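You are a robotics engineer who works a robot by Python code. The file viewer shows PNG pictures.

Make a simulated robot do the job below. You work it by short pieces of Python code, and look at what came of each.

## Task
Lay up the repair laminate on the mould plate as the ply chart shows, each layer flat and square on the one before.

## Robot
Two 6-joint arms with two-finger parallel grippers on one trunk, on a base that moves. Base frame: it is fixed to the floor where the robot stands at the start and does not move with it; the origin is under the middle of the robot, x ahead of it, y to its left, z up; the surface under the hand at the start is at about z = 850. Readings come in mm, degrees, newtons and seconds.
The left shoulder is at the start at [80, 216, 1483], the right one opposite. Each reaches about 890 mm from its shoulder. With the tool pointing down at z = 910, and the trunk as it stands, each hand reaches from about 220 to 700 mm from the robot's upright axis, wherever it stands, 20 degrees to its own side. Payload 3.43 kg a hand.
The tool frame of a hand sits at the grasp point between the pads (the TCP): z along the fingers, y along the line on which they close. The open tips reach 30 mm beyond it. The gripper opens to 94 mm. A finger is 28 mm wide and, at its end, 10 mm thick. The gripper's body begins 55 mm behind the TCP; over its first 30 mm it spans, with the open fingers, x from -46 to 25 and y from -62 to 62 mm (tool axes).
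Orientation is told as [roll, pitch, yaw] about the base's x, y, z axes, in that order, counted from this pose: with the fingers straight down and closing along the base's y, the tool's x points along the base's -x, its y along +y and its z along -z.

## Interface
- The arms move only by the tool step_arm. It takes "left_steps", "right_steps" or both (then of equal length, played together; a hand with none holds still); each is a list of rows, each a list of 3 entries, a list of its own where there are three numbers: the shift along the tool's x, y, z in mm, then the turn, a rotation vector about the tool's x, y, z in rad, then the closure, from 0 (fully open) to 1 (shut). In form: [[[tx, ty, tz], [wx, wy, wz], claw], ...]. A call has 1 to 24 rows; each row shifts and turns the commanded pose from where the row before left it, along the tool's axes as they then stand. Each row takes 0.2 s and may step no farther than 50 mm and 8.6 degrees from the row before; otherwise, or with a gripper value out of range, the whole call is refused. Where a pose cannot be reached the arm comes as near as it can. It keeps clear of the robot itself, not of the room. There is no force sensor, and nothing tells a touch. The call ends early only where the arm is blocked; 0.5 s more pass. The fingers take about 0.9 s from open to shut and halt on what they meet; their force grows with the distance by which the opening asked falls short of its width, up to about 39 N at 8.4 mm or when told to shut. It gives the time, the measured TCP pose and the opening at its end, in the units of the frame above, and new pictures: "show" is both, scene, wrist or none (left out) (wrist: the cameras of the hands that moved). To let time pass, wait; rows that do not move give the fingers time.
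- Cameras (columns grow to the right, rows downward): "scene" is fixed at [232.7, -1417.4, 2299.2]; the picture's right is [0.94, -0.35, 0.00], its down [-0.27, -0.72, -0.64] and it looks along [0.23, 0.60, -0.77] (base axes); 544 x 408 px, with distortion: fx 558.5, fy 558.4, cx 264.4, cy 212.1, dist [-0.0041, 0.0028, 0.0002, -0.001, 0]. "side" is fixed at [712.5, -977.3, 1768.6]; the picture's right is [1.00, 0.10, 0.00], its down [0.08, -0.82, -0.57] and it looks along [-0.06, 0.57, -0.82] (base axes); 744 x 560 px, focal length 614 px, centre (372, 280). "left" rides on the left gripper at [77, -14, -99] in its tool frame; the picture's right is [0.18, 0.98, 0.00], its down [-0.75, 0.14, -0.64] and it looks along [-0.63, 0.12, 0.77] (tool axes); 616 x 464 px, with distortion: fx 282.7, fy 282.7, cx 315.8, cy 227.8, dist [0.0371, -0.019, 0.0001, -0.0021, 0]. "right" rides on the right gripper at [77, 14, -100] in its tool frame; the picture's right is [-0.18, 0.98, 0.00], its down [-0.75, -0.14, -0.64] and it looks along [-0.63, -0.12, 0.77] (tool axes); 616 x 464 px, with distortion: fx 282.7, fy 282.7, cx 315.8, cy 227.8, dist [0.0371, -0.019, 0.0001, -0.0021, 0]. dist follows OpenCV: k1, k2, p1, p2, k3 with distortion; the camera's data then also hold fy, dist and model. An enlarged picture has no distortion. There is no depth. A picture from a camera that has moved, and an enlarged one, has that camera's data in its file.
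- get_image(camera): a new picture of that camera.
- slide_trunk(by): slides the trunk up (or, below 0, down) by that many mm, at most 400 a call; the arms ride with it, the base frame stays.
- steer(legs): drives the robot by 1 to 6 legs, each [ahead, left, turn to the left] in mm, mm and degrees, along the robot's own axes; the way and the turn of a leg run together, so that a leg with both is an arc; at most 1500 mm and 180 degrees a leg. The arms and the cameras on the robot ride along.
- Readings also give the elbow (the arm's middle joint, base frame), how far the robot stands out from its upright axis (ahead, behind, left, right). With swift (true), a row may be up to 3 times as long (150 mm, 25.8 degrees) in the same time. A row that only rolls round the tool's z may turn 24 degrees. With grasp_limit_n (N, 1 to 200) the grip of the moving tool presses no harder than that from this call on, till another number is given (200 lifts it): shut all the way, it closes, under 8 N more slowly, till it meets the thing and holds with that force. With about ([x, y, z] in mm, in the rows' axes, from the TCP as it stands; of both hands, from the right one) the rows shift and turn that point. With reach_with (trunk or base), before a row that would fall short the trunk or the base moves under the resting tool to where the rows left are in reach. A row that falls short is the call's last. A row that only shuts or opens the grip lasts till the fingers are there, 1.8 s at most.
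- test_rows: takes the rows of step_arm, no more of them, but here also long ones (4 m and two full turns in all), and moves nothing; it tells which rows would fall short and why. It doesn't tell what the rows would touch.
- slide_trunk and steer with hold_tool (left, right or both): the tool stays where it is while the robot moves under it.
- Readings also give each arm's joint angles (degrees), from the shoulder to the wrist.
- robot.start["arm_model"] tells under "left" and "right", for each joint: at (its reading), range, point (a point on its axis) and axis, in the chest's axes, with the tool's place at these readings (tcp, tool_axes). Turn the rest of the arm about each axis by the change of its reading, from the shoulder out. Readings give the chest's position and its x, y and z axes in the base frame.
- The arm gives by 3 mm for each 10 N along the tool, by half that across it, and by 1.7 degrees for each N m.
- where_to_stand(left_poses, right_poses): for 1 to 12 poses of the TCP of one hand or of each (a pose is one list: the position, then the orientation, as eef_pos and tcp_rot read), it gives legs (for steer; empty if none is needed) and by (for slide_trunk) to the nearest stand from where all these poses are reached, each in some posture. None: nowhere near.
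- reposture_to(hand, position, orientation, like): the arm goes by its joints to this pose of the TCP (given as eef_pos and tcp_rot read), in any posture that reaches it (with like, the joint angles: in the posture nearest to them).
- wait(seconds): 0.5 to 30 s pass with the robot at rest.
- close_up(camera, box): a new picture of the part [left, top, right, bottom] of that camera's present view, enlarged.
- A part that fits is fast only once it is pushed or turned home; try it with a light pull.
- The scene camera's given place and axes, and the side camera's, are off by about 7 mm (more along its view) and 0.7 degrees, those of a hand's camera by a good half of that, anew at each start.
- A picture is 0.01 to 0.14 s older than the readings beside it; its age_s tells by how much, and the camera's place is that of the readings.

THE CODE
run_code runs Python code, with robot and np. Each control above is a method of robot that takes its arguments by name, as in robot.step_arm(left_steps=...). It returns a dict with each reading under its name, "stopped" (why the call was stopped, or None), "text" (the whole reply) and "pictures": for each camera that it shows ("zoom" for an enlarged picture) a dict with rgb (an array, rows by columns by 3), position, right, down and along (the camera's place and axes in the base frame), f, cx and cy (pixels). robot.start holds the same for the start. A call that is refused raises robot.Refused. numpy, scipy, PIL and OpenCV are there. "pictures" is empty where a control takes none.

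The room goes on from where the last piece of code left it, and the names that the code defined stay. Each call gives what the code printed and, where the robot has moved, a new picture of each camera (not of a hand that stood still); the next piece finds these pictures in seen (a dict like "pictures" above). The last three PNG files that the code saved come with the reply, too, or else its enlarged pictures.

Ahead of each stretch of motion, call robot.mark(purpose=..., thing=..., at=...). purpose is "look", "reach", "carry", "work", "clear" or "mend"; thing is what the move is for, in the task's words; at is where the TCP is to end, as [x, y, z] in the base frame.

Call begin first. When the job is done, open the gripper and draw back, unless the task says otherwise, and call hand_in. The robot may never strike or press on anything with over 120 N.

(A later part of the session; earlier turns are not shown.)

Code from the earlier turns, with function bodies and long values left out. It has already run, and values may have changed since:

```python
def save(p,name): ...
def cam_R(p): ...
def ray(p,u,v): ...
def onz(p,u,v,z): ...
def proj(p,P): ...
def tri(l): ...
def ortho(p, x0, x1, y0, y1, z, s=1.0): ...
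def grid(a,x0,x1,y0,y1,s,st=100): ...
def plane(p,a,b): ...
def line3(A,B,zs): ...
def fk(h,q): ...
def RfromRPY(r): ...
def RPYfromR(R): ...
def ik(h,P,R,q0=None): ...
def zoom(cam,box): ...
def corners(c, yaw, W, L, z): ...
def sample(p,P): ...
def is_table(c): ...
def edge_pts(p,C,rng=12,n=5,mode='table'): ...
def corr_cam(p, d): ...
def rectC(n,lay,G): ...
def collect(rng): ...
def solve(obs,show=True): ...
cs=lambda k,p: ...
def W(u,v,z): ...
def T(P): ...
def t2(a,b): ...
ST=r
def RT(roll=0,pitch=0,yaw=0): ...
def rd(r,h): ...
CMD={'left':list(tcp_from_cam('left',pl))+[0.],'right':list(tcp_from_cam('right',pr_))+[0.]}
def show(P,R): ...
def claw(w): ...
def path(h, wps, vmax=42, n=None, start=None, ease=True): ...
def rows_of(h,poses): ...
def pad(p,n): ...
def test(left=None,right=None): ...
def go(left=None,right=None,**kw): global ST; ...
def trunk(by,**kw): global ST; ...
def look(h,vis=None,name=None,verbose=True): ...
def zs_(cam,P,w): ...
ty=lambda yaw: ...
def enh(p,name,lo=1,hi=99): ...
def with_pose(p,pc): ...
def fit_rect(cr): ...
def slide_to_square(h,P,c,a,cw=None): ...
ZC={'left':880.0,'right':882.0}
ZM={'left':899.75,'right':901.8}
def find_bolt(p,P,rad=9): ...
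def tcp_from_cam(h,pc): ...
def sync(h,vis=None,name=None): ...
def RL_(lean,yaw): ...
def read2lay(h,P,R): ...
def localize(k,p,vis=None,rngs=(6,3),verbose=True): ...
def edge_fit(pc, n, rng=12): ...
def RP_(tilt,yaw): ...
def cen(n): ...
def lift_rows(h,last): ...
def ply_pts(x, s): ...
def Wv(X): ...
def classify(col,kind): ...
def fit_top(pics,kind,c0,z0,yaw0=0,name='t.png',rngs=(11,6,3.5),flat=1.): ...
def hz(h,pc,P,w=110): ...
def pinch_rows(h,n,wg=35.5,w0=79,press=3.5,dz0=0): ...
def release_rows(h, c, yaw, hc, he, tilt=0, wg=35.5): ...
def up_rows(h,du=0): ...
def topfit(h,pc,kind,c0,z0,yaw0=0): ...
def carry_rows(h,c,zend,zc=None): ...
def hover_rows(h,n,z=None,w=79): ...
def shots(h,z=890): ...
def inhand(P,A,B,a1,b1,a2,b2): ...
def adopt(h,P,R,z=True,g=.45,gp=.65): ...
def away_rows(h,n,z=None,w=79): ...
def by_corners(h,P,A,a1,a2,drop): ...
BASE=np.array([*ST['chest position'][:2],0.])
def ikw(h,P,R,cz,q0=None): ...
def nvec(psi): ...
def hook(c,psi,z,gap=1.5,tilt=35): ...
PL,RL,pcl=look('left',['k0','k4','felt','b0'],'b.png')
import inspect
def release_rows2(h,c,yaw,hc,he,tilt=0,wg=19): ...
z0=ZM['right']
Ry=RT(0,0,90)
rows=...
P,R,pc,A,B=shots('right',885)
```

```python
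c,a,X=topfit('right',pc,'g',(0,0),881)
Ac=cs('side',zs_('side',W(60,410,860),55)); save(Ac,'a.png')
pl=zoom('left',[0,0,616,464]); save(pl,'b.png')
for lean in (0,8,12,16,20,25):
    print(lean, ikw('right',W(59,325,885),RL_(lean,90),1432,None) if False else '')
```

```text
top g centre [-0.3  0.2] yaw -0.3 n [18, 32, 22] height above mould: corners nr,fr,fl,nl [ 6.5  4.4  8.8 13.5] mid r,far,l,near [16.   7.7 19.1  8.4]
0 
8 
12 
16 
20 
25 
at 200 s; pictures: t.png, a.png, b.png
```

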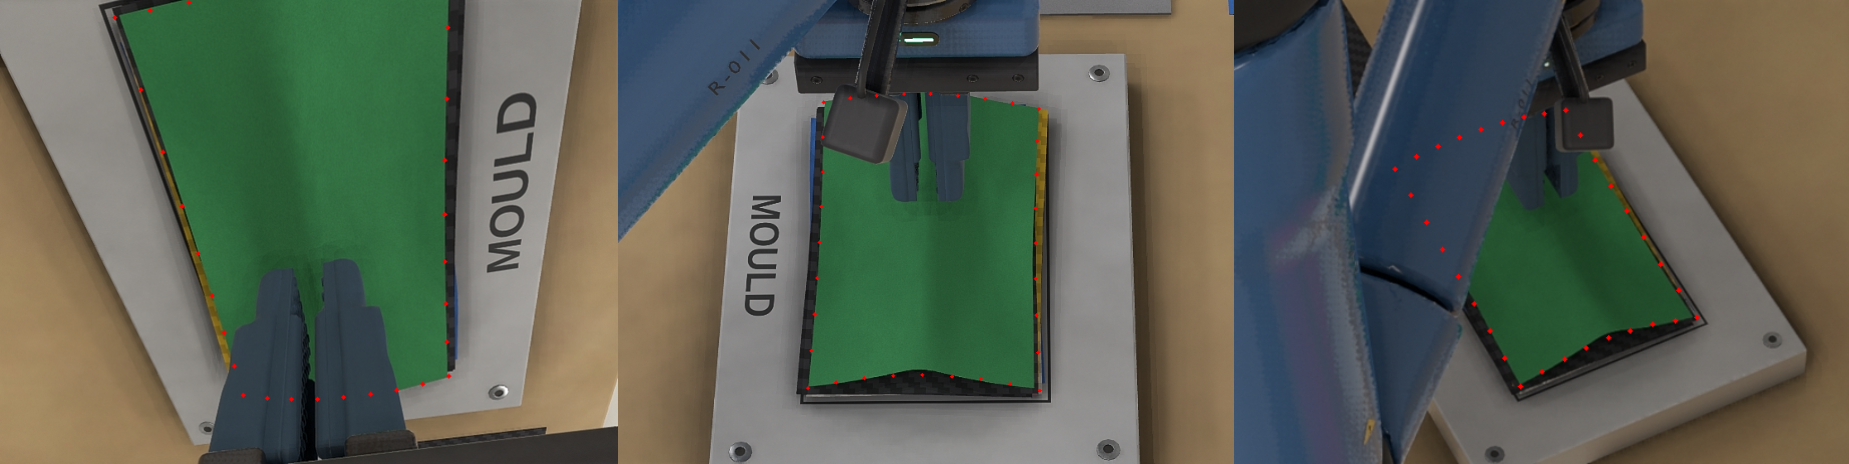

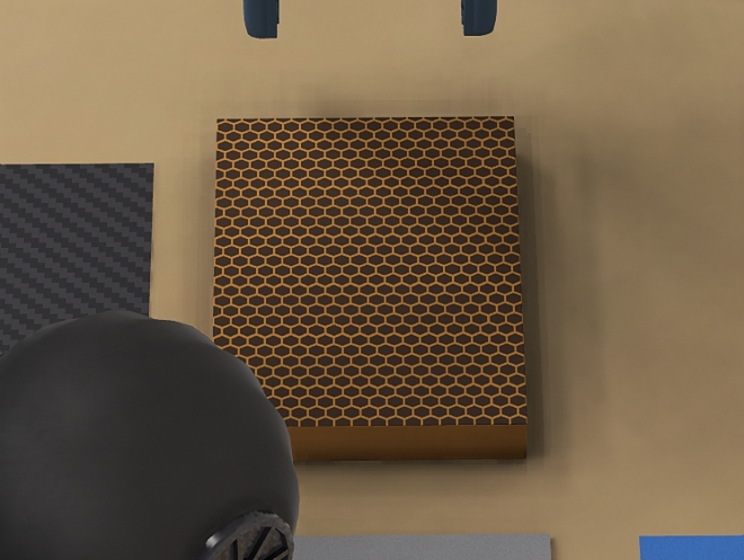

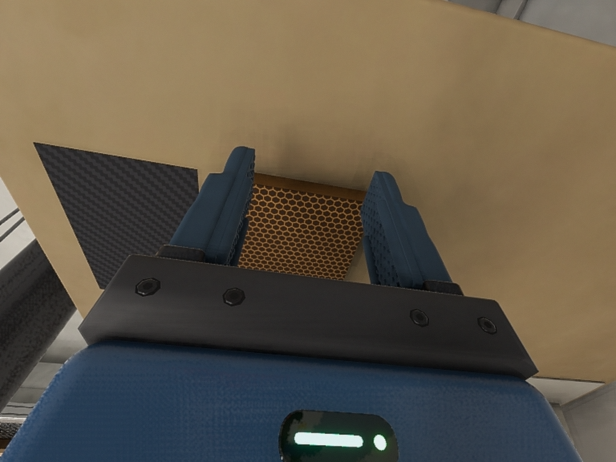

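```python
for z in (860,862,864):
    print(z,[T(onz(Ac,*p,z)).round(1) for p in ((217,119),(514,116),(527,424))])
print('bottom',T(onz(Ac,527,458,847)).round(1), 'felt',T(onz(Ac,550,535,849.5)).round(1),'b0',T(onz(Ac,640,536,847.5)).round(1),'k0 corner',T(onz(Ac,154,163,847.5)).round(1))
qr=np.array(ST['right_joint angles']); ql=np.array(ST['left_joint angles'])
print(ST['text'])
for cz in (1432,1382):
  for lean in (0,8,12,16,20,25):
    print(cz,lean, ikw('right',W(59,327-32*np.sin(np.radians(lean)),885),RL_(lean,90),cz,qr), ikw('right',W(59,327-32*np.sin(np.radians(lean)),935),RL_(lean,90),cz,qr), ikw('right',W(0,-87-32*np.sin(np.radians(lean)),950),RL_(lean,90),cz,qr))
for lean in (0,8,12,16):
    print('L',lean, ikw('left',W(59,501+32*np.sin(np.radians(lean)),885),RL_(-lean,-90),1432,ql), ikw('left',W(0,87+32*np.sin(np.radians(lean)),950),RL_(-lean,-90),1432,ql))
```

```text
860 [array([  6.7, 492.6, 860. ]), array([106.8, 492.9, 860. ]), array([106.8, 342.9, 860. ])]
862 [array([  6.8, 490.1, 862. ]), array([106.7, 490.4, 862. ]), array([106.6, 340.8, 862. ])]
864 [array([  6.9, 487.6, 864. ]), array([106.6, 487.8, 864. ]), array([106.5, 338.6, 864. ])]
bottom [107.1 341.5 847. ] felt [113.1 304.1 849.5] b0 [141.5 305.4 847.5] k0 corner [-15.  485.7 847.5]
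time_s: 200.4
left_eef_pos: [597.5, 181.2, 919.9]
left_tcp_rot: [0.2, -0.1, -83.7]
left_gripper_width: 60.6
left_joint angles: [47.3, 8.4, 0.0, 96.4, 0.1, -104.6, -136.6]
left_elbow: [405.2, -72.7, 1082.6]
right_eef_pos: [597.9, -329.5, 948.6]
right_tcp_rot: [0.0, -0.2, 96.4]
right_gripper_width: 7.6
right_joint angles: [-44.6, -4.8, 0.0, 116.8, 0.2, -111.9, -46.1]
right_elbow: [399.8, -565.8, 1067.4]
right joints allow a turn about the tool's z of: [210.0, -120.0]
trunk travel left (down, up): [-764.0, 76.0]
robot x, y, heading: [295.5, -364.8, 5.4]
stands out: [409.0, 413.0, 618.0, 362.0]
chest position: [295.3, -365.6, 1433.4]
chest axes: [[0.9951, 0.099, -0.0002], [-0.099, 0.9951, -0.0002], [0.0001, 0.0003, 1.0]]
1432 0 (array([-63.,  55.,   0.,  13.,  -0., -65., -28.]), np.float64(12.8), array([ -78.,   66., 1252.])) (array([-63.,  52.,   0.,  28.,  -0., -79., -28.]), np.float64(0.0), array([ -82.,   57., 1236.])) (array([ -30.,  -14.,    0.,  126.,   -0., -112.,  -60.]), np.float64(0.0), array([-268., -240., 1071.]))
1432 8 (array([-61.,  46.,   0.,  29.,   4., -68., -30.]), np.float64(0.0), array([ -86.,   35., 1206.])) (array([-61.,  41.,   0.,  47.,   4., -81., -29.]), np.float64(0.0), array([ -95.,   18., 1184.])) (array([ -23.,  -16.,    0.,  127.,    8., -108.,  -65.]), np.float64(0.0), array([-285., -241., 1074.]))
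1432 12 (array([-60.,  40.,   0.,  39.,   6., -69., -32.]), np.float64(0.0), array([ -93.,   13., 1181.])) (array([-60.,  38.,   0.,  53.,   6., -80., -30.]), np.float64(0.0), array([-100.,    2., 1168.])) (array([ -19.,  -17.,    0.,  128.,   12., -106.,  -67.]), np.float64(0.0), array([-293., -239., 1075.]))
1432 16 (array([-59.,  37.,   0.,  45.,   9., -68., -33.]), np.float64(0.0), array([ -99.,   -4., 1163.])) (array([-59.,  35.,   0.,  58.,   8., -79., -31.]), np.float64(0.0), array([-104.,  -12., 1155.])) (array([ -16.,  -18.,    0.,  128.,   16., -104.,  -70.]), np.float64(0.0), array([-300., -236., 1076.]))
1432 20 (array([-59.,  33.,   0.,  50.,  11., -67., -35.]), np.float64(0.0), array([-104.,  -19., 1150.])) (array([-59.,  32.,   0.,  62.,  11., -77., -32.]), np.float64(0.0), array([-108.,  -26., 1143.])) (array([ -12.,  -19.,    0.,  127.,   20., -103.,  -73.]), np.float64(0.0), array([-306., -232., 1078.]))
1432 25 (array([-57.,  30.,   0.,  55.,  15., -64., -37.]), np.float64(0.0), array([-110.,  -37., 1136.])) (array([-57.,  29.,   0.,  66.,  14., -74., -34.]), np.float64(0.0), array([-114.,  -42., 1132.])) (array([  -7.,  -20.,    0.,  127.,   25., -102.,  -76.]), np.float64(0.0), array([-312., -226., 1079.]))
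1382 0 (array([-63.,  52.,   0.,  28.,  -0., -79., -28.]), np.float64(0.0), array([ -82.,   57., 1186.])) (array([-63.,  48.,   0.,  44.,  -0., -92., -28.]), np.float64(0.0), array([ -89.,   45., 1166.])) (array([ -30.,  -14.,    0.,  134.,   -0., -115.,  -60.]), np.float64(17.8), array([-271., -241., 1022.]))
1382 8 (array([-61.,  41.,   0.,  47.,   4., -81., -29.]), np.float64(0.0), array([ -95.,   18., 1134.])) (array([-61.,  40.,   0.,  58.,   4., -91., -29.]), np.float64(0.0), array([ -97.,   15., 1130.])) (array([ -23.,  -15.,    0.,  135.,    8., -115.,  -63.]), np.float64(6.8), array([-276., -237., 1022.]))
1382 12 (array([-60.,  38.,   0.,  53.,   6., -80., -30.]), np.float64(0.0), array([-100.,    2., 1118.])) (array([-60.,  37.,   0.,  63.,   6., -90., -29.]), np.float64(0.0), array([-100.,    1., 1117.])) (array([ -20.,  -15.,    0.,  135.,   13., -115.,  -65.]), np.float64(2.0), array([-279., -234., 1022.]))
1382 16 (array([-59.,  35.,   0.,  58.,   8., -79., -31.]), np.float64(0.0), array([-104.,  -12., 1105.])) (array([-59.,  35.,   0.,  67.,   8., -88., -30.]), np.float64(0.0), array([-104.,  -12., 1105.])) (array([ -16.,  -16.,    0.,  135.,   17., -114.,  -67.]), np.float64(0.0), array([-284., -232., 1023.]))
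1382 20 (array([-59.,  32.,   0.,  62.,  11., -77., -32.]), np.float64(0.0), array([-108.,  -26., 1093.])) (array([-59.,  32.,   0.,  71.,  10., -85., -31.]), np.float64(0.0), array([-108.,  -25., 1094.])) (array([ -12.,  -16.,    0.,  135.,   21., -113.,  -69.]), np.float64(0.0), array([-291., -229., 1024.]))
1382 25 (array([-57.,  29.,   0.,  66.,  14., -74., -34.]), np.float64(0.0), array([-114.,  -42., 1082.])) (array([-57.,  29.,   0.,  75.,  13., -82., -32.]), np.float64(0.0), array([-113.,  -40., 1083.])) (array([  -7.,  -17.,    0.,  134.,   27., -111.,  -72.]), np.float64(0.0), array([-298., -224., 1025.]))
L 0 (array([  45.,    7.,    0.,   92.,    0.,  -99., -135.]), np.float64(0.0), array([-166.,  274., 1077.])) (array([ -30.,  -14.,    0.,  126.,    0., -112.,  -60.]), np.float64(0.0), array([-267.,  241., 1071.]))
L 8 (array([  49.,   11.,    0.,   86.,    5., -103., -137.]), np.float64(0.0), array([-153.,  295., 1084.])) (array([ -23.,  -16.,    0.,  127.,    8., -108.,  -64.]), np.float64(0.0), array([-285.,  242., 1074.]))
L 12 (array([  50.,   13.,    0.,   83.,    8., -105., -138.]), np.float64(0.0), array([-147.,  306., 1087.])) (array([ -19.,  -17.,    0.,  128.,   12., -106.,  -67.]), np.float64(0.0), array([-293.,  241., 1075.]))
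L 16 (array([  51.,   15.,    0.,   80.,   10., -107., -139.]), np.float64(0.0), array([-142.,  318., 1092.])) (array([ -16.,  -18.,    0.,  128.,   16., -104.,  -69.]), np.float64(0.0), array([-300.,  238., 1077.]))
at 200 s; pictures: none, as the robot has not moved
```

```python
adopt('right',P,R); adopt('left',PL,RL)
LEAN=12; cu,cv=56.7,415.5
Rr=RL_(LEAN,90); Rl=RL_(-LEAN,-90)
rr=path('right',[(W(12,70,950),RL_(3,90),claw(25)),(W(50,265,935),Rr,claw(60)),(W(cu,cv-75-25,906),)],vmax=45)
ll=path('left',[(W(cu,cv+75+25,904),Rl,claw(60))],n=5)
ll=[tuple(CMD['left'])]*(len(rr)-len(ll))+ll
test(left=ll,right=rr)
robot.mark(purpose='reach',thing='honeycomb core (layer 9)',at=list(map(float,W(cu,cv-92,886))))
go(left=ll,right=rr)
PL,RL,pl=look('left',['k0','felt','b0','k4'],'a.png'); PR,RR_,pr=look('right',['felt','k4','b0','k0','mould'],'b.png')
Ac=cs('side',zs_('side',W(60,410,880),70)); save(Ac,'c.png')
```

```text
right hand would fall short: row 7, 8, 9, 10 (row 7: the arm would meet the robot's body; short by 23.0 mm and 1.0 degrees; no clear posture reaches the last pose from here; it does with the base 0.0 mm ahead and 100.0 to the left; it does with the tool turned by [30.0, 3.0, 0.0] degrees about the base axes; with reach_with the robot looks for a place from which the rows are in reach)
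left t 202.3 cmd [ 56.7 515.5 904. ] read uvz [ 52.  513.5 913.9] rpy [  0.    -4.7  -89.55] w 60.6 q [49.1, 10.2, 0.0, 92.8, 3.3, -106.6, -137.6] trunk 76.0
right t 202.3 cmd [ 56.7 315.5 906. ] read uvz [ 41.9 228.3 937.2] rpy [  0.1  -10.    90.55] w 56.8 q [-57.0, 21.7, 0.0, 80.2, 5.7, -93.7, -33.0] trunk 76.0
left 10 bolts 0 shift [ 0.9 -1.1  0.1] rot [-0.01 -0.05  0.06]
left by camera uvz [ 57.6 514.4 912.7] rpy [ -0.02  -4.84 -89.94] | minus cmd [ 0.9 -1.1  8.7]
right 44 bolts 0 shift [ 0.  -0.2  0.2] rot [ 0.05 -0.17 -0.01]
right by camera uvz [ 43.6 226.6 938.7] rpy [ 0.06 -9.94 90.14] | minus cmd [-13.1 -88.9  32.7]
at 202 s; pictures: scene, right, left, side, a.png, b.png, c.png
```

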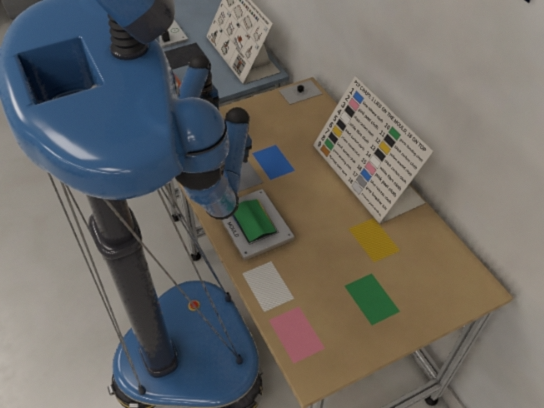

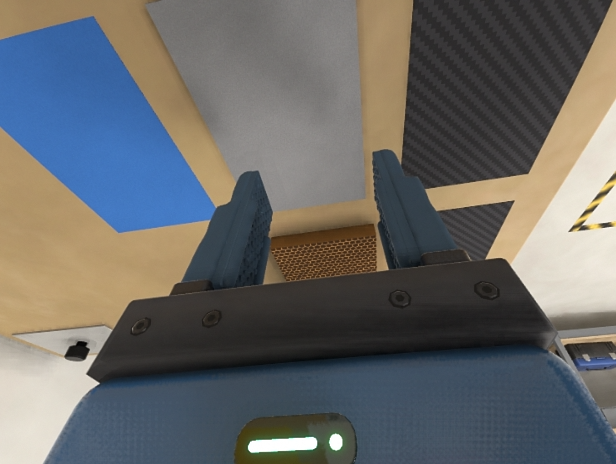

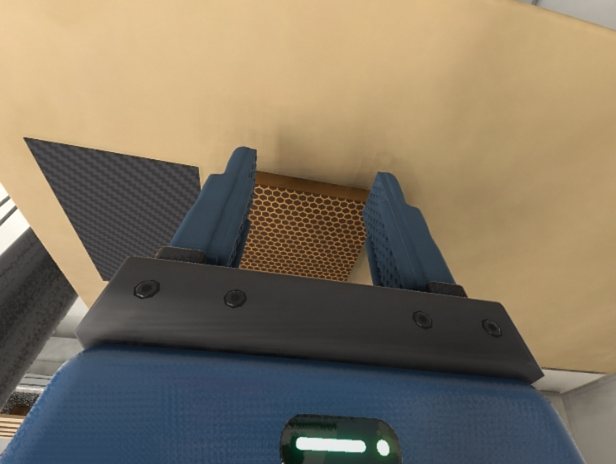

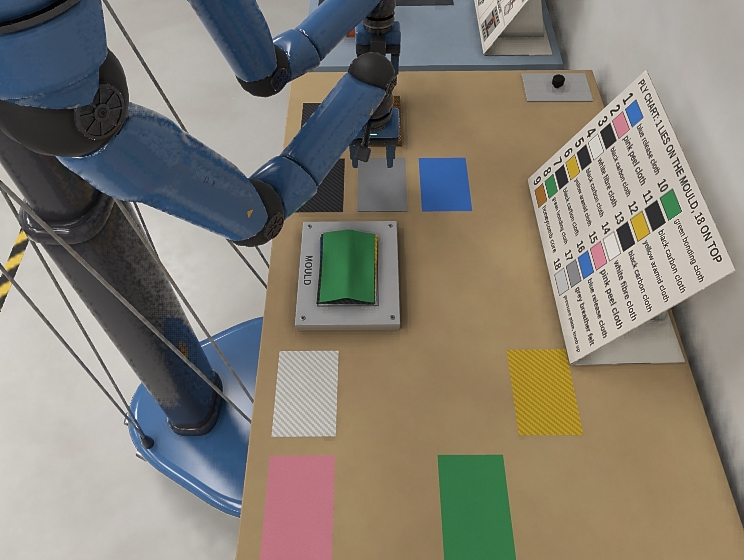

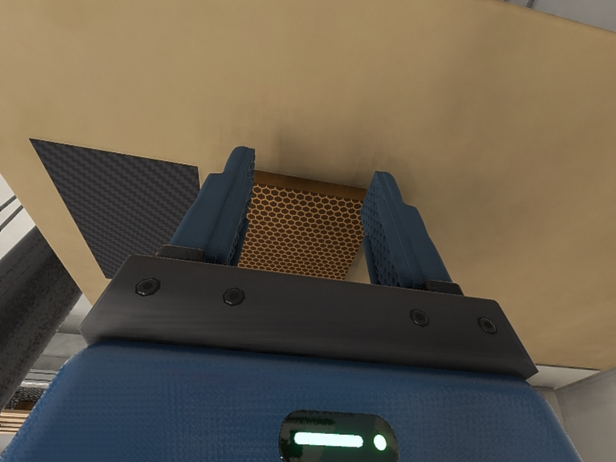

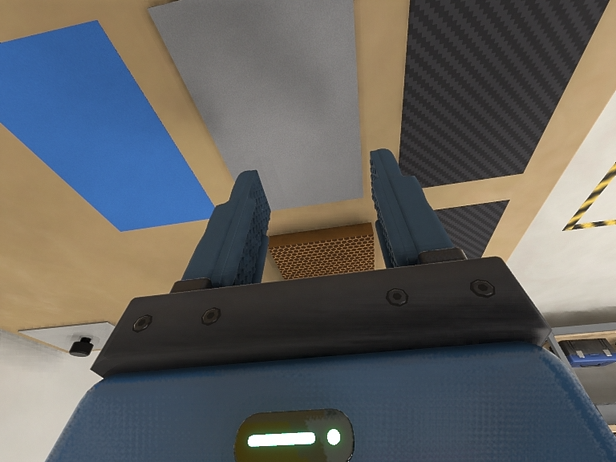

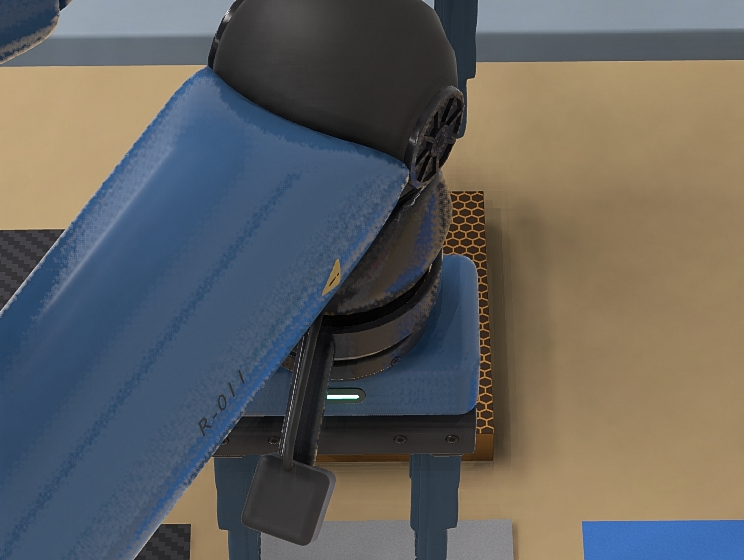

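```python
print(ST['text'])
CMD['right'][0]=PR.copy(); CMD['right'][1]=RL_(9.95,90); CMD['right'][2]=claw(57)
CMD['left'][0]=PL.copy(); CMD['left'][1]=RL_(-4.8,-90)
for lean in (20,25,30,35,40,45):
    s=np.radians(lean); off=30*np.sin(s)+12*np.cos(s); dz=-30*(1-np.cos(s))+12*np.sin(s)
    rr=path('right',[(W(cu,cv-75-off-8,906),RL_(lean,90)),(W(cu,cv-75-off+4,882+dz+2),),(W(cu,cv-75-off+4,882+dz+45),)],vmax=45)
    print(lean,end=': '); test(right=rr)
```

```text
time_s: 202.3
left_eef_pos: [596.2, 180.8, 913.9]
left_tcp_rot: [0.0, -4.7, -83.7]
left_gripper_width: 60.6
left_joint angles: [49.1, 10.2, 0.0, 92.8, 3.3, -106.6, -137.6]
left_elbow: [411.5, -60.5, 1081.1]
right_eef_pos: [615.2, -104.0, 937.2]
right_tcp_rot: [0.1, -10.0, 96.4]
right_gripper_width: 56.8
right_joint angles: [-57.0, 21.7, 0.0, 80.2, 5.7, -93.7, -33.0]
right_elbow: [473.8, -421.7, 1109.2]
right hand out of reach, approached as far as the arm can: row 7 (row 7: the arm would meet the robot's body; short by 20.0 mm and 1.0 degrees)
left joints allow a turn about the tool's z of: [30.0, -310.0]
right joints allow a turn about the tool's z of: [200.0, -130.0]
trunk travel left (down, up): [-764.0, 76.0]
robot x, y, heading: [295.5, -364.8, 5.4]
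stands out: [408.0, 413.0, 628.0, 362.0]
chest position: [295.3, -365.3, 1433.5]
chest axes: [[0.9951, 0.099, -0.0002], [-0.099, 0.9951, -0.0004], [0.0001, 0.0004, 1.0]]
20: right hand would fall short: row 1, 2, 3, 4, 5, 6 (row 1: the arm would meet the robot's body; short by 19.0 mm and 2.0 degrees; no clear posture reaches the last pose from here; it does with the base 0.0 mm ahead and 100.0 to the left; it does with the tool turned by [9.0, 11.0, 4.0] degrees about the base axes; with reach_with the robot looks for a place from which the rows are in reach)
25: right hand would fall short: row 1, 2, 3, 4, 5, 6, 7 (row 1: the arm would meet the robot's body; short by 15.0 mm and 2.0 degrees; no clear posture reaches the last pose from here; it does with the base 0.0 mm ahead and 100.0 to the left; it does with the tool turned by [9.0, 11.0, 5.0] degrees about the base axes; with reach_with the robot looks for a place from which the rows are in reach)
30: right hand would fall short: row 5, 7 (row 5: the arm would meet the robot's body; short by 12.0 mm and 0.0 degrees; no clear posture reaches the last pose from here; it does with the base 0.0 mm ahead and 100.0 to the left; it does with the tool turned by [10.0, 10.0, 5.0] degrees about the base axes; with reach_with the robot looks for a place from which the rows are in reach)
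35: every row is in reach
40: every row is in reach
45: every row is in reach
at 202 s; pictures: scene, side
```

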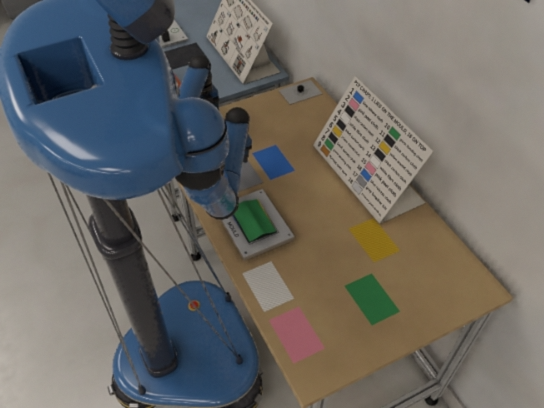

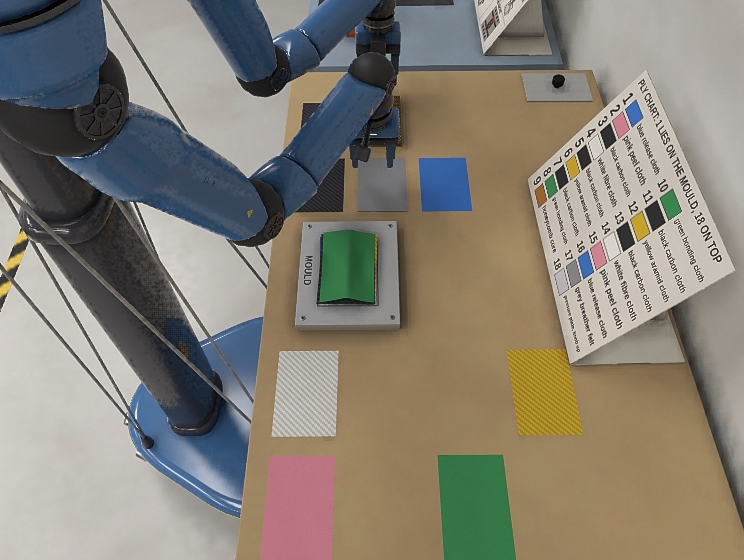

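```python
for sh in (80,100,115,130):
  for lean in (12,16):
    s=np.radians(lean); off=30*np.sin(s)+12*np.cos(s)-1; dz=-30*(1-np.cos(s))+12*np.sin(s)
    cv2_=cv-sh
    rr=path('right',[(W(cu,cv2_-75-off-8,906),RL_(lean,90)),(W(cu,cv2_-75-off-8,882+dz+2),),(W(cu,cv2_-75-off+6,882+dz+2),),(W(cu,cv2_-75-off+6,882+dz+45),)],vmax=20)
    print(sh,lean,end=': '); print(robot.test_rows(right_steps=rows_of('right',rr))['text'][:150])
sc=cs('scene',robot.get_image(camera='scene')['pictures']['scene'])
Bz=cs('scene',zoom('scene',[110,190,310,340])); save(Bz,'a.png')
Az=cs('side',zoom('side',[100,180,340,360])); save(Az,'b.png')
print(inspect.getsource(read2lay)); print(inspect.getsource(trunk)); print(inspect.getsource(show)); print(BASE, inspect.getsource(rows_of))
```

```text
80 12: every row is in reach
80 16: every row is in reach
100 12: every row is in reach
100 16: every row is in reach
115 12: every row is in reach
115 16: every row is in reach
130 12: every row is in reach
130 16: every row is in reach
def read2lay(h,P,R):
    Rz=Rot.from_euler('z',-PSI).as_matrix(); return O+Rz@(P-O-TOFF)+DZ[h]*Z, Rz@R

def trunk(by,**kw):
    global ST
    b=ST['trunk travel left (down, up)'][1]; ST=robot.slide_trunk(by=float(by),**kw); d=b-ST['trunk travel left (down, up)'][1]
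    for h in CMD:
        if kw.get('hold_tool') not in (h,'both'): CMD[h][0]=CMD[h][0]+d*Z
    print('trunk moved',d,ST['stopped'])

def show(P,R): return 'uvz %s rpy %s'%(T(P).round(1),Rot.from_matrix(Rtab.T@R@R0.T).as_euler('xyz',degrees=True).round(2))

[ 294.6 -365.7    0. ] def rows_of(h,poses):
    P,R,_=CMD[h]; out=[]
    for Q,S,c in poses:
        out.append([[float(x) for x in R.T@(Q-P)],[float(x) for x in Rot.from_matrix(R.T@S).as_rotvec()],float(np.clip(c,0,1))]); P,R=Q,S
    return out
at 202 s; pictures: scene, side, a.png, b.png
```

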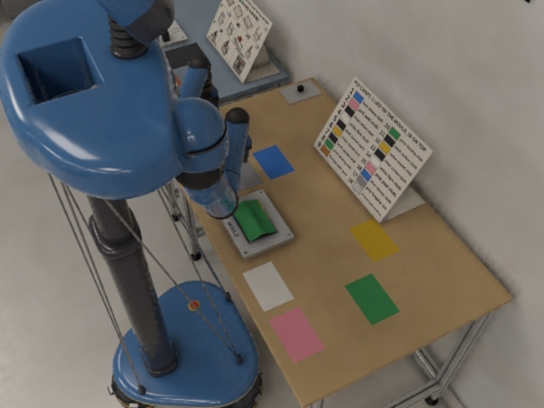

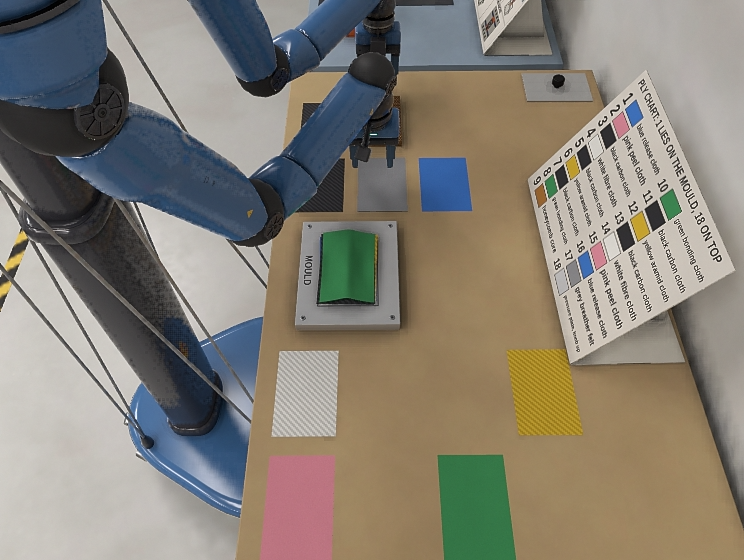

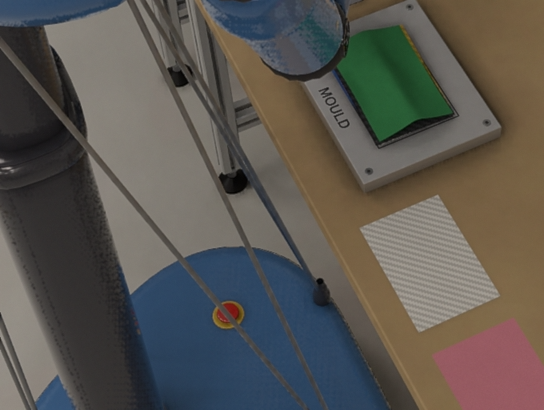

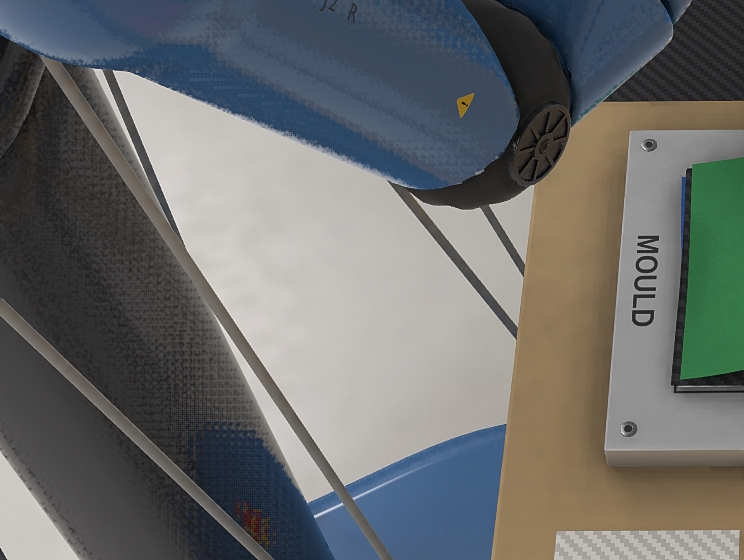

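```python
print('leg foot',T(onz(Bz,233,186,10)).round(), 'base edge',[T(onz(Bz,235,247,z)).round() for z in (150,250)])
BASE0=BASE.copy()
BASE=BASE0+(W(0,85,0)-W(0,0,0))
qr=np.array(ST['right_joint angles']); ql=np.array(ST['left_joint angles'])
for cz in (1432,1457,1482,1508):
    print(cz,'y1',ikw('right',W(319.4,-230,878.5),RT(0,0,90),cz,np.array([0,0,0,49,0,-60,-90.]))[:2],'g0',ikw('right',W(191,-410,878.5),RT(0,0,90),cz,np.array([0,20,0,49,0,-60,-90.]))[:2])
    for z in (950,965,980,1000):
        print('    mould',z,ikw('right',W(0,0,z),RT(0,0,90),cz,qr)[:2], 'w0',ikw('right',W(-65,-230,z-30),RT(0,0,90),cz,np.array([0,-20,0,120,0,-100,-90.]))[:2])
BASE=BASE0
```

```text
leg foot [-76. 542.  10.] base edge [array([-144.,  329.,  150.]), array([-159.,  266.,  250.])]
1432 y1 (array([  10.,   36.,    0.,   47.,   -0.,  -83., -100.]), np.float64(0.0)) g0 (array([  34.,   24.,    0.,   66.,   -0.,  -91., -124.]), np.float64(0.0))
    mould 950 (array([ -30.,  -14.,    0.,  125.,   -0., -112.,  -60.]), np.float64(0.0)) w0 (array([  32.,  -27.,    0.,  129.,   -0., -103., -122.]), np.float64(0.0))
    mould 965 (array([ -30.,  -13.,    0.,  128.,   -0., -115.,  -60.]), np.float64(0.0)) w0 (array([  32.,  -26.,    0.,  132.,   -0., -105., -122.]), np.float64(0.0))
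    mould 980 (array([ -30.,  -13.,    0.,  130.,   -0., -115.,  -60.]), np.float64(7.4)) w0 (array([  32.,  -26.,    0.,  134.,   -0., -108., -122.]), np.float64(0.0))
    mould 1000 (array([ -30.,  -14.,    0.,  133.,   -0., -115.,  -60.]), np.float64(17.9)) w0 (array([  32.,  -25.,    0.,  137.,   -0., -112., -122.]), np.float64(0.0))
1457 y1 (array([  10.,   38.,    0.,   38.,   -0.,  -76., -100.]), np.float64(0.0)) g0 (array([  34.,   25.,    0.,   60.,   -0.,  -86., -124.]), np.float64(0.0))
    mould 950 (array([ -30.,  -14.,    0.,  122.,   -0., -107.,  -60.]), np.float64(0.0)) w0 (array([  32.,  -27.,    0.,  125.,   -0.,  -98., -122.]), np.float64(0.0))
    mould 965 (array([ -30.,  -14.,    0.,  124.,   -0., -110.,  -60.]), np.float64(0.0)) w0 (array([  32.,  -27.,    0.,  128.,   -0., -101., -122.]), np.float64(0.0))
    mould 980 (array([ -30.,  -13.,    0.,  126.,   -0., -113.,  -60.]), np.float64(0.0)) w0 (array([  32.,  -27.,    0.,  130.,   -0., -104., -122.]), np.float64(0.0))
    mould 1000 (array([ -30.,  -13.,    0.,  129.,   -0., -115.,  -60.]), np.float64(4.7)) w0 (array([  32.,  -26.,    0.,  133.,   -0., -107., -122.]), np.float64(0.0))
1482 y1 (array([  10.,   44.,    0.,   21.,   -0.,  -66., -100.]), np.float64(0.0)) g0 (array([  34.,   26.,    0.,   54.,   -0.,  -80., -124.]), np.float64(0.0))
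    mould 950 (array([ -30.,  -15.,    0.,  118.,   -0., -102.,  -60.]), np.float64(0.0)) w0 (array([  32.,  -27.,    0.,  120.,   -0.,  -94., -122.]), np.float64(0.0))
    mould 965 (array([ -30.,  -15.,    0.,  120.,   -0., -105.,  -60.]), np.float64(0.0)) w0 (array([  32.,  -27.,    0.,  123.,   -0.,  -96., -122.]), np.float64(0.0))
    mould 980 (array([ -30.,  -14.,    0.,  122.,   -0., -108.,  -60.]), np.float64(0.0)) w0 (array([  32.,  -27.,    0.,  126.,   -0.,  -99., -122.]), np.float64(0.0))
    mould 1000 (array([ -30.,  -14.,    0.,  125.,   -0., -112.,  -60.]), np.float64(0.0)) w0 (array([  32.,  -27.,    0.,  129.,   -0., -103., -122.]), np.float64(0.0))
1508 y1 (array([  10.,   46.,    0.,   13.,   -0.,  -57., -100.]), np.float64(10.6)) g0 (array([  34.,   29.,    0.,   45.,   -0.,  -74., -124.]), np.float64(0.0))
    mould 950 (array([-30., -15.,   0., 113.,  -0., -98., -60.]), np.float64(0.0)) w0 (array([  32.,  -26.,    0.,  116.,   -0.,  -89., -122.]), np.float64(0.0))
    mould 965 (array([ -30.,  -15.,    0.,  116.,   -0., -100.,  -60.]), np.float64(0.0)) w0 (array([  32.,  -27.,    0.,  118.,   -0.,  -92., -122.]), np.float64(0.0))
    mould 980 (array([ -30.,  -15.,    0.,  118.,   -0., -103.,  -60.]), np.float64(0.0)) w0 (array([  32.,  -27.,    0.,  121.,   -0.,  -94., -122.]), np.float64(0.0))
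    mould 1000 (array([ -30.,  -15.,    0.,  121.,   -0., -107.,  -60.]), np.float64(0.0)) w0 (array([  32.,  -27.,    0.,  125.,   -0.,  -98., -122.]), np.float64(0.0))
at 202 s; pictures: none, as the robot has not moved
```

```python
def go(left=None,right=None,**kw):
    global ST
    n=max(len(left or []),len(right or [])); D={h:pad(p,n) for h,p in (('left',left),('right',right)) if p}
    for i in range(0,n,24):
        k=dict(kw)
        for h in D: k[h+'_steps']=rows_of(h,D[h][i:i+24])
        if i==0:
            tx=robot.test_rows(**{a:b for a,b in k.items() if a.endswith('_steps')})['text']
            if 'fall short' in tx: print(tx); raise RuntimeError('would fall short; not moved')
        ST=robot.step_arm(**k)
        for h in D: CMD[h]=list(D[h][i:i+24][-1])
        if ST['stopped'] or 'out of reach' in ST['text']:
            print('STOPPED',ST['text'])
            for h in D: CMD[h][:2]=rd(ST,h)
            raise RuntimeError('stopped')
    for h in D: print(h,'t',ST['time_s'],'cmd',T(CMD[h][0]).round(1),'read',show(*rd(ST,h)),'w',ST[h+'_gripper_width'],'q',ST[h+'_joint angles'],'trunk',ST['trunk travel left (down, up)'][1])
    return ST
robot.mark(purpose='reach',thing='honeycomb core (layer 9)',at=list(map(float,W(cu,cv-92,886))))
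ST=robot.steer(legs=[[0,85,0]],hold_tool='left')
print(ST['text'])
for h in ('left','right'): print(h,show(*rd(ST,h)))
```

```text
time_s: 204.7
left_eef_pos: [598.0, 180.2, 915.0]
left_tcp_rot: [0.0, -4.6, -83.8]
left_gripper_width: 60.6
left_joint angles: [40.1, 0.9, 0.0, 104.2, 3.8, -108.1, -128.3]
left_elbow: [373.2, -28.1, 1073.0]
right_eef_pos: [607.6, -21.4, 938.5]
right_tcp_rot: [0.2, -10.1, 96.3]
right_gripper_width: 56.8
right_joint angles: [-57.0, 21.7, 0.0, 80.3, 5.8, -93.6, -33.0]
right_elbow: [463.2, -339.5, 1110.1]
trunk travel left (down, up): [-765.0, 75.0]
robot x, y, heading: [282.5, -281.7, 5.5]
stands out: [408.0, 413.0, 542.0, 358.0]
chest position: [286.1, -282.1, 1432.7]
chest axes: [[0.9952, 0.0974, -0.0002], [-0.0974, 0.9952, 0.0004], [0.0002, -0.0004, 1.0]]
left uvz [ 53.7 512.8 915. ] rpy [  0.    -4.6  -89.65]
right uvz [ 42.7 311.2 938.5] rpy [  0.2  -10.1   90.45]
at 205 s; pictures: scene, right, side
```

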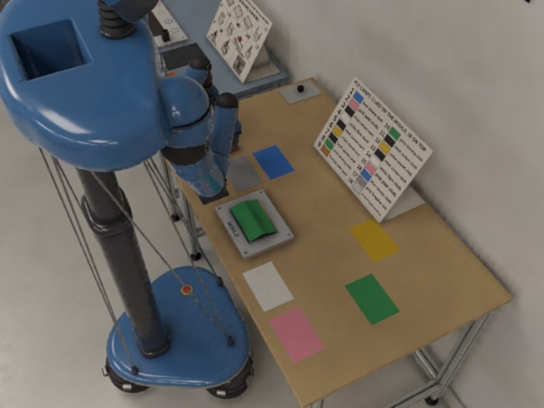

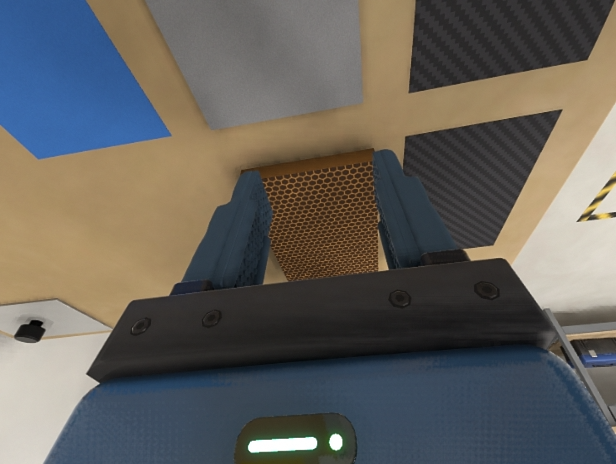

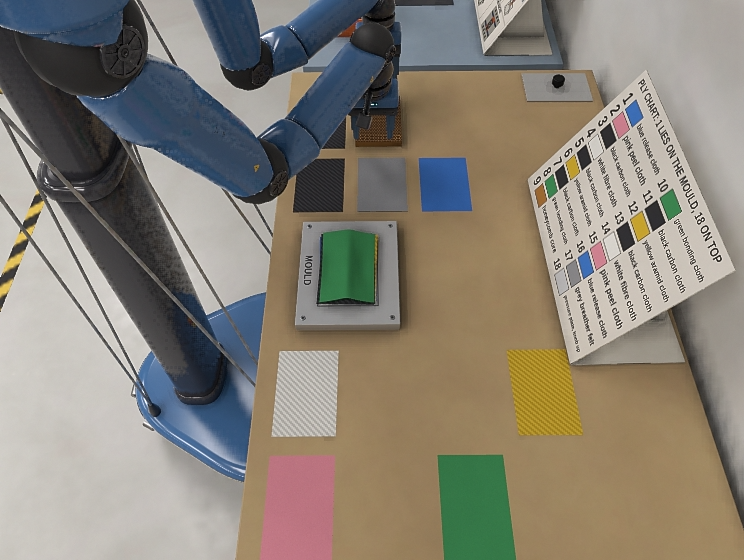

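```python
BASE=BASE0+(W(0,83,0)-W(0,0,0))
CMD['right'][0]=PR+(W(0,83,0)-W(0,0,0))
PL,RL,pl=look('left',['k0','felt','b0','k4'],'a.png'); PR,RR_,pr=look('right',['felt','k4','b0','k0'],'b.png')
print('core right end bottom',T(onz(pr,240,171,847)).round(1),T(onz(pr,371,149,847)).round(1))
save(hz('right',pr,W(56,345,855),70),'c.png')
```

```text
left 10 bolts 0 shift [ 0.  -0.1  0.1] rot [ 0.01 -0.01 -0.  ]
left by camera uvz [ 59.6 512.9 914.1] rpy [  0.01  -4.7  -90.05] | minus cmd [ 2.1 -1.5  1.4]
right 29 bolts 0 shift [-0.7 -0.7 -0.2] rot [-0.1  -0.18  0.05]
right by camera uvz [ 45.  309.6 938.7] rpy [  0.04 -10.02  90.06] | minus cmd [ 1.4 -0.   0. ]
core right end bottom [107.4 342.4 847. ] [  7. 342. 847.]
at 205 s; pictures: a.png, b.png, c.png
```

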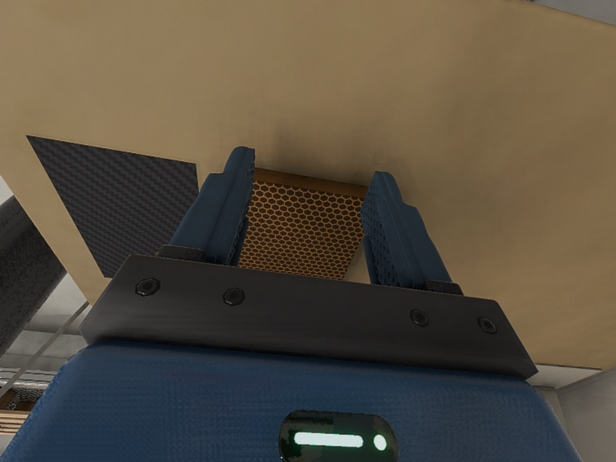

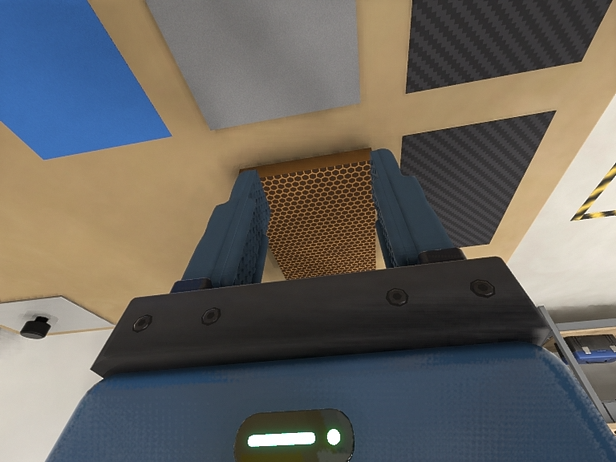

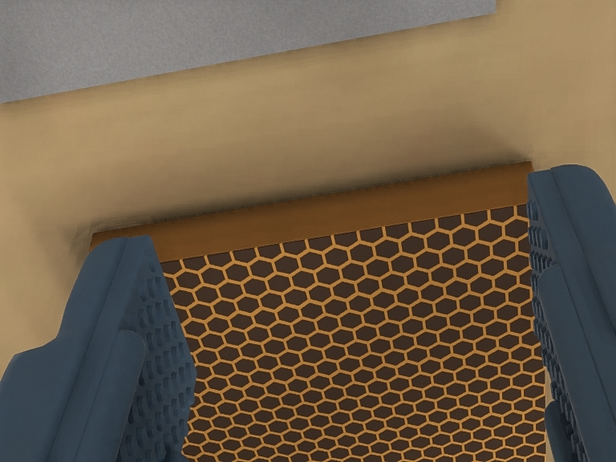

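```python
print('left end bottom',T(onz(pl,256,167,847)).round(1),T(onz(pl,366,187,847)).round(1))
for h,P_,R_ in (('left',PL,RL),('right',PR,RR_)): CMD[h][0]=P_.copy(); CMD[h][1]=R_.copy()
cu,cv=57,416.3; LEAN=12; s=np.radians(LEAN); OFF=30*np.sin(s)+12*np.cos(s)-1; DZL=-30*(1-np.cos(s))+12*np.sin(s)
Rr=RL_(LEAN,90); Rl=RL_(-LEAN,-90)
zr=ZC['right']+DZL+2.2; zl=ZC['left']+DZL+2.2
rr=path('right',[(W(cu-1,cv-75-OFF-8,905),Rr,claw(60)),(W(cu,cv-75-OFF-6,zr),)],n=6)
ll=path('left',[(W(cu,cv+75+OFF+8,900),Rl,claw(60)),(W(cu,cv+75+OFF+6,zl),)],n=6)
robot.mark(purpose='reach',thing='honeycomb core (layer 9)',at=list(map(float,rr[-1][0])))
go(left=ll,right=rr)
PL,RL,pl=look('left',['k0','felt','b0','k4'],'a.png'); PR,RR_,pr=look('right',['felt','k4','b0','k0'],'b.png')
Ac=cs('side',zs_('side',W(60,410,880),70)); save(Ac,'c.png')
```

```text
left end bottom [ 24.8 490.1 847. ] [101.4 489.3 847. ]
left t 206.9 cmd [ 57.  514.3 884. ] read uvz [ 50.6 516.2 883.6] rpy [  0.   -11.8  -89.65] w 60.6 q [43.5, 2.9, 0.0, 95.8, 9.0, -106.6, -130.9] trunk 75.0
right t 206.9 cmd [ 57.  318.3 886. ] read uvz [ 54.6 319.5 885.8] rpy [  0.2  -12.1   90.45] w 60.0 q [-55.8, 23.0, 0.0, 68.5, 7.2, -81.6, -35.3] trunk 75.0
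left 8 bolts 0 shift [-0.4  0.2  0.2] rot [-0.01 -0.   -0.04]
left by camera uvz [ 56.6 515.3 882.9] rpy [ -0.09 -11.77 -90.02] | minus cmd [-0.4  1.  -1.1]
right 26 bolts 0 shift [-1.5 -1.3  0.8] rot [-0.15 -0.09 -0.12]
right by camera uvz [ 57.2 317.9 886.1] rpy [  0.03 -12.06  90.03] | minus cmd [ 0.2 -0.4  0. ]
at 207 s; pictures: scene, right, left, side, a.png, b.png, c.png
```

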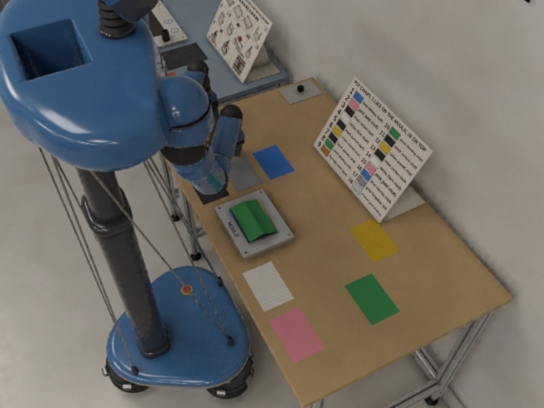

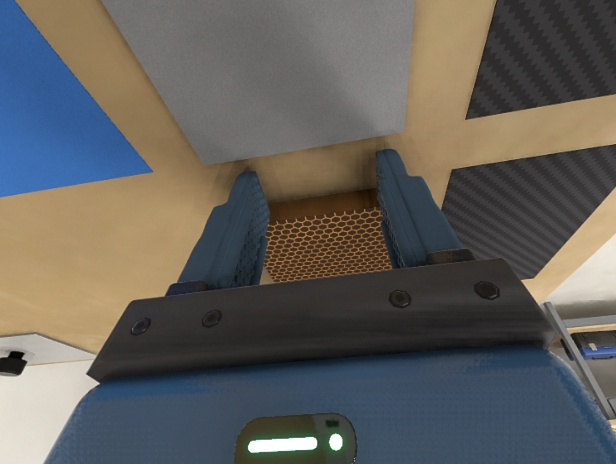

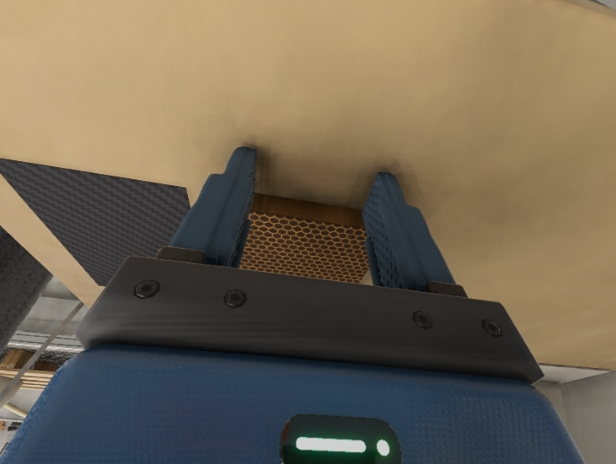

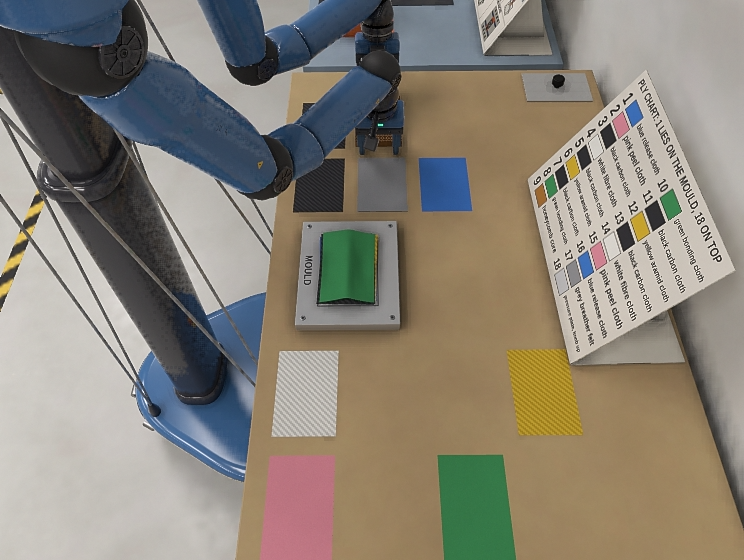

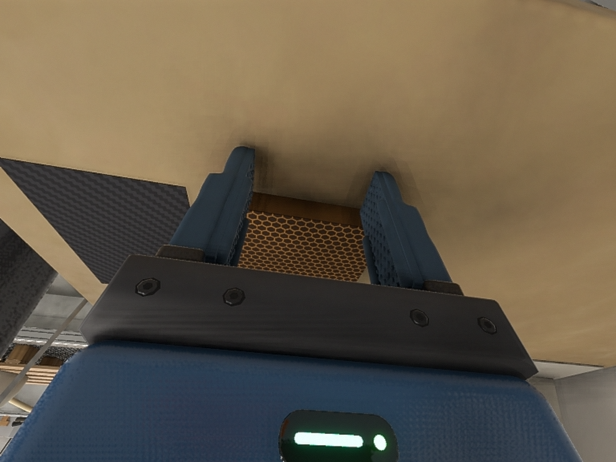

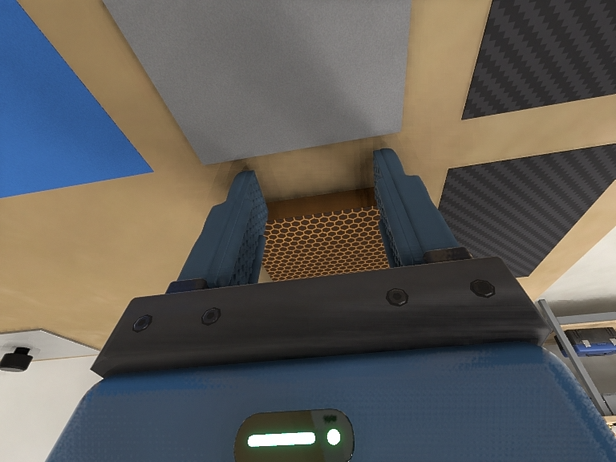

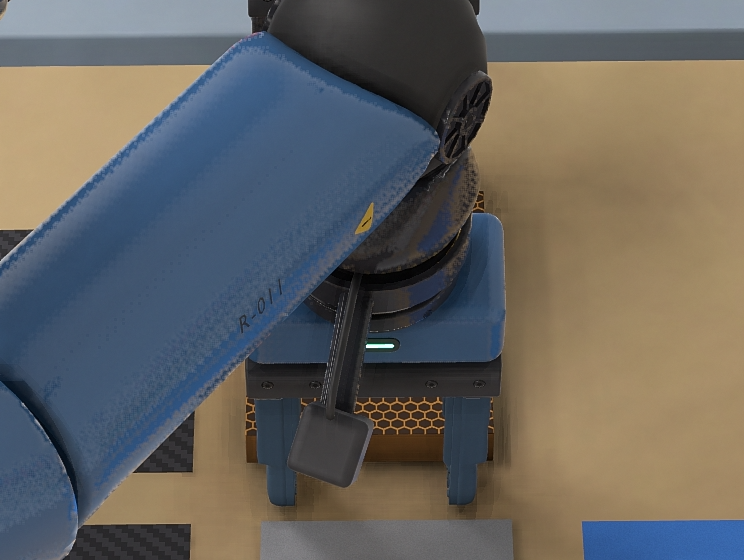

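```python
print('right end',T(onz(pr,270,201,847)).round(1),T(onz(pr,372,187,847)).round(1),'left end',T(onz(pl,256,190.5,847)).round(1),T(onz(pl,360,207.5,847)).round(1))
adopt('left',PL,RL,gp=.8); adopt('right',PR,RR_,gp=.8)
HALF=75+OFF-4.0; cv=416
def core_rows(pts):
    # pts: (u,v,z of the core's underside, half distance)
    return ([(W(u,v+hf,zl+z-847),Rl,claw(60)) for u,v,z,hf in pts],[(W(u,v-hf,zr+z-847),Rr,claw(60)) for u,v,z,hf in pts])
ll,rr=core_rows([(cu,cv,847,HALF+6),(cu,cv,847,HALF+3),(cu,cv,847,HALF+1),(cu,cv,847,HALF),(cu,cv,847,HALF),(cu,cv,850,HALF),(cu,cv,856,HALF),(cu,cv-1,864,HALF),(cu,cv-2,868,HALF)])
robot.mark(purpose='reach',thing='honeycomb core (layer 9)',at=list(map(float,rr[4][0])))
go(left=ll,right=rr)
PL,RL,pl=look('left',['k0','felt','b0','k4'],'a.png'); PR,RR_,pr=look('right',['felt','k4','b0','k0'],'b.png')
Ac=cs('side',zs_('side',W(60,410,880),70)); save(Ac,'c.png')
```

```text
right end [ 88.2 339.9 847. ] [ 26.8 340.9 847. ] left end [ 26.2 490.9 847. ] [ 89.7 490.8 847. ]
left t 209.1 cmd [ 57. 502. 905.] read uvz [ 52.6 507.8 908.7] rpy [  0.4  -10.7  -89.55] w 60.6 q [42.2, 2.1, 0.0, 101.4, 8.8, -110.0, -128.9] trunk 75.0
right t 209.1 cmd [ 57. 326. 907.] read uvz [ 52.9 319.8 902.4] rpy [  0.4  -10.6   90.35] w 60.0 q [-56.3, 23.7, 0.0, 70.8, 6.3, -86.0, -34.4] trunk 75.0
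left 11 bolts 0 shift [-1.  -1.6  0.1] rot [ 0.01 -0.02  0.03]
left by camera uvz [ 57.6 507.  906.7] rpy [  0.29 -10.71 -90.  ] | minus cmd [0.6 5.  1.7]
right 29 bolts 0 shift [-1.6 -0.5  1.8] rot [-0.06 -0.13 -0.02]
right by camera uvz [ 55.9 318.4 903.4] rpy [  0.27 -10.45  90.  ] | minus cmd [-1.1 -7.6 -3.6]
at 209 s; pictures: scene, right, left, side, a.png, b.png, c.png
```

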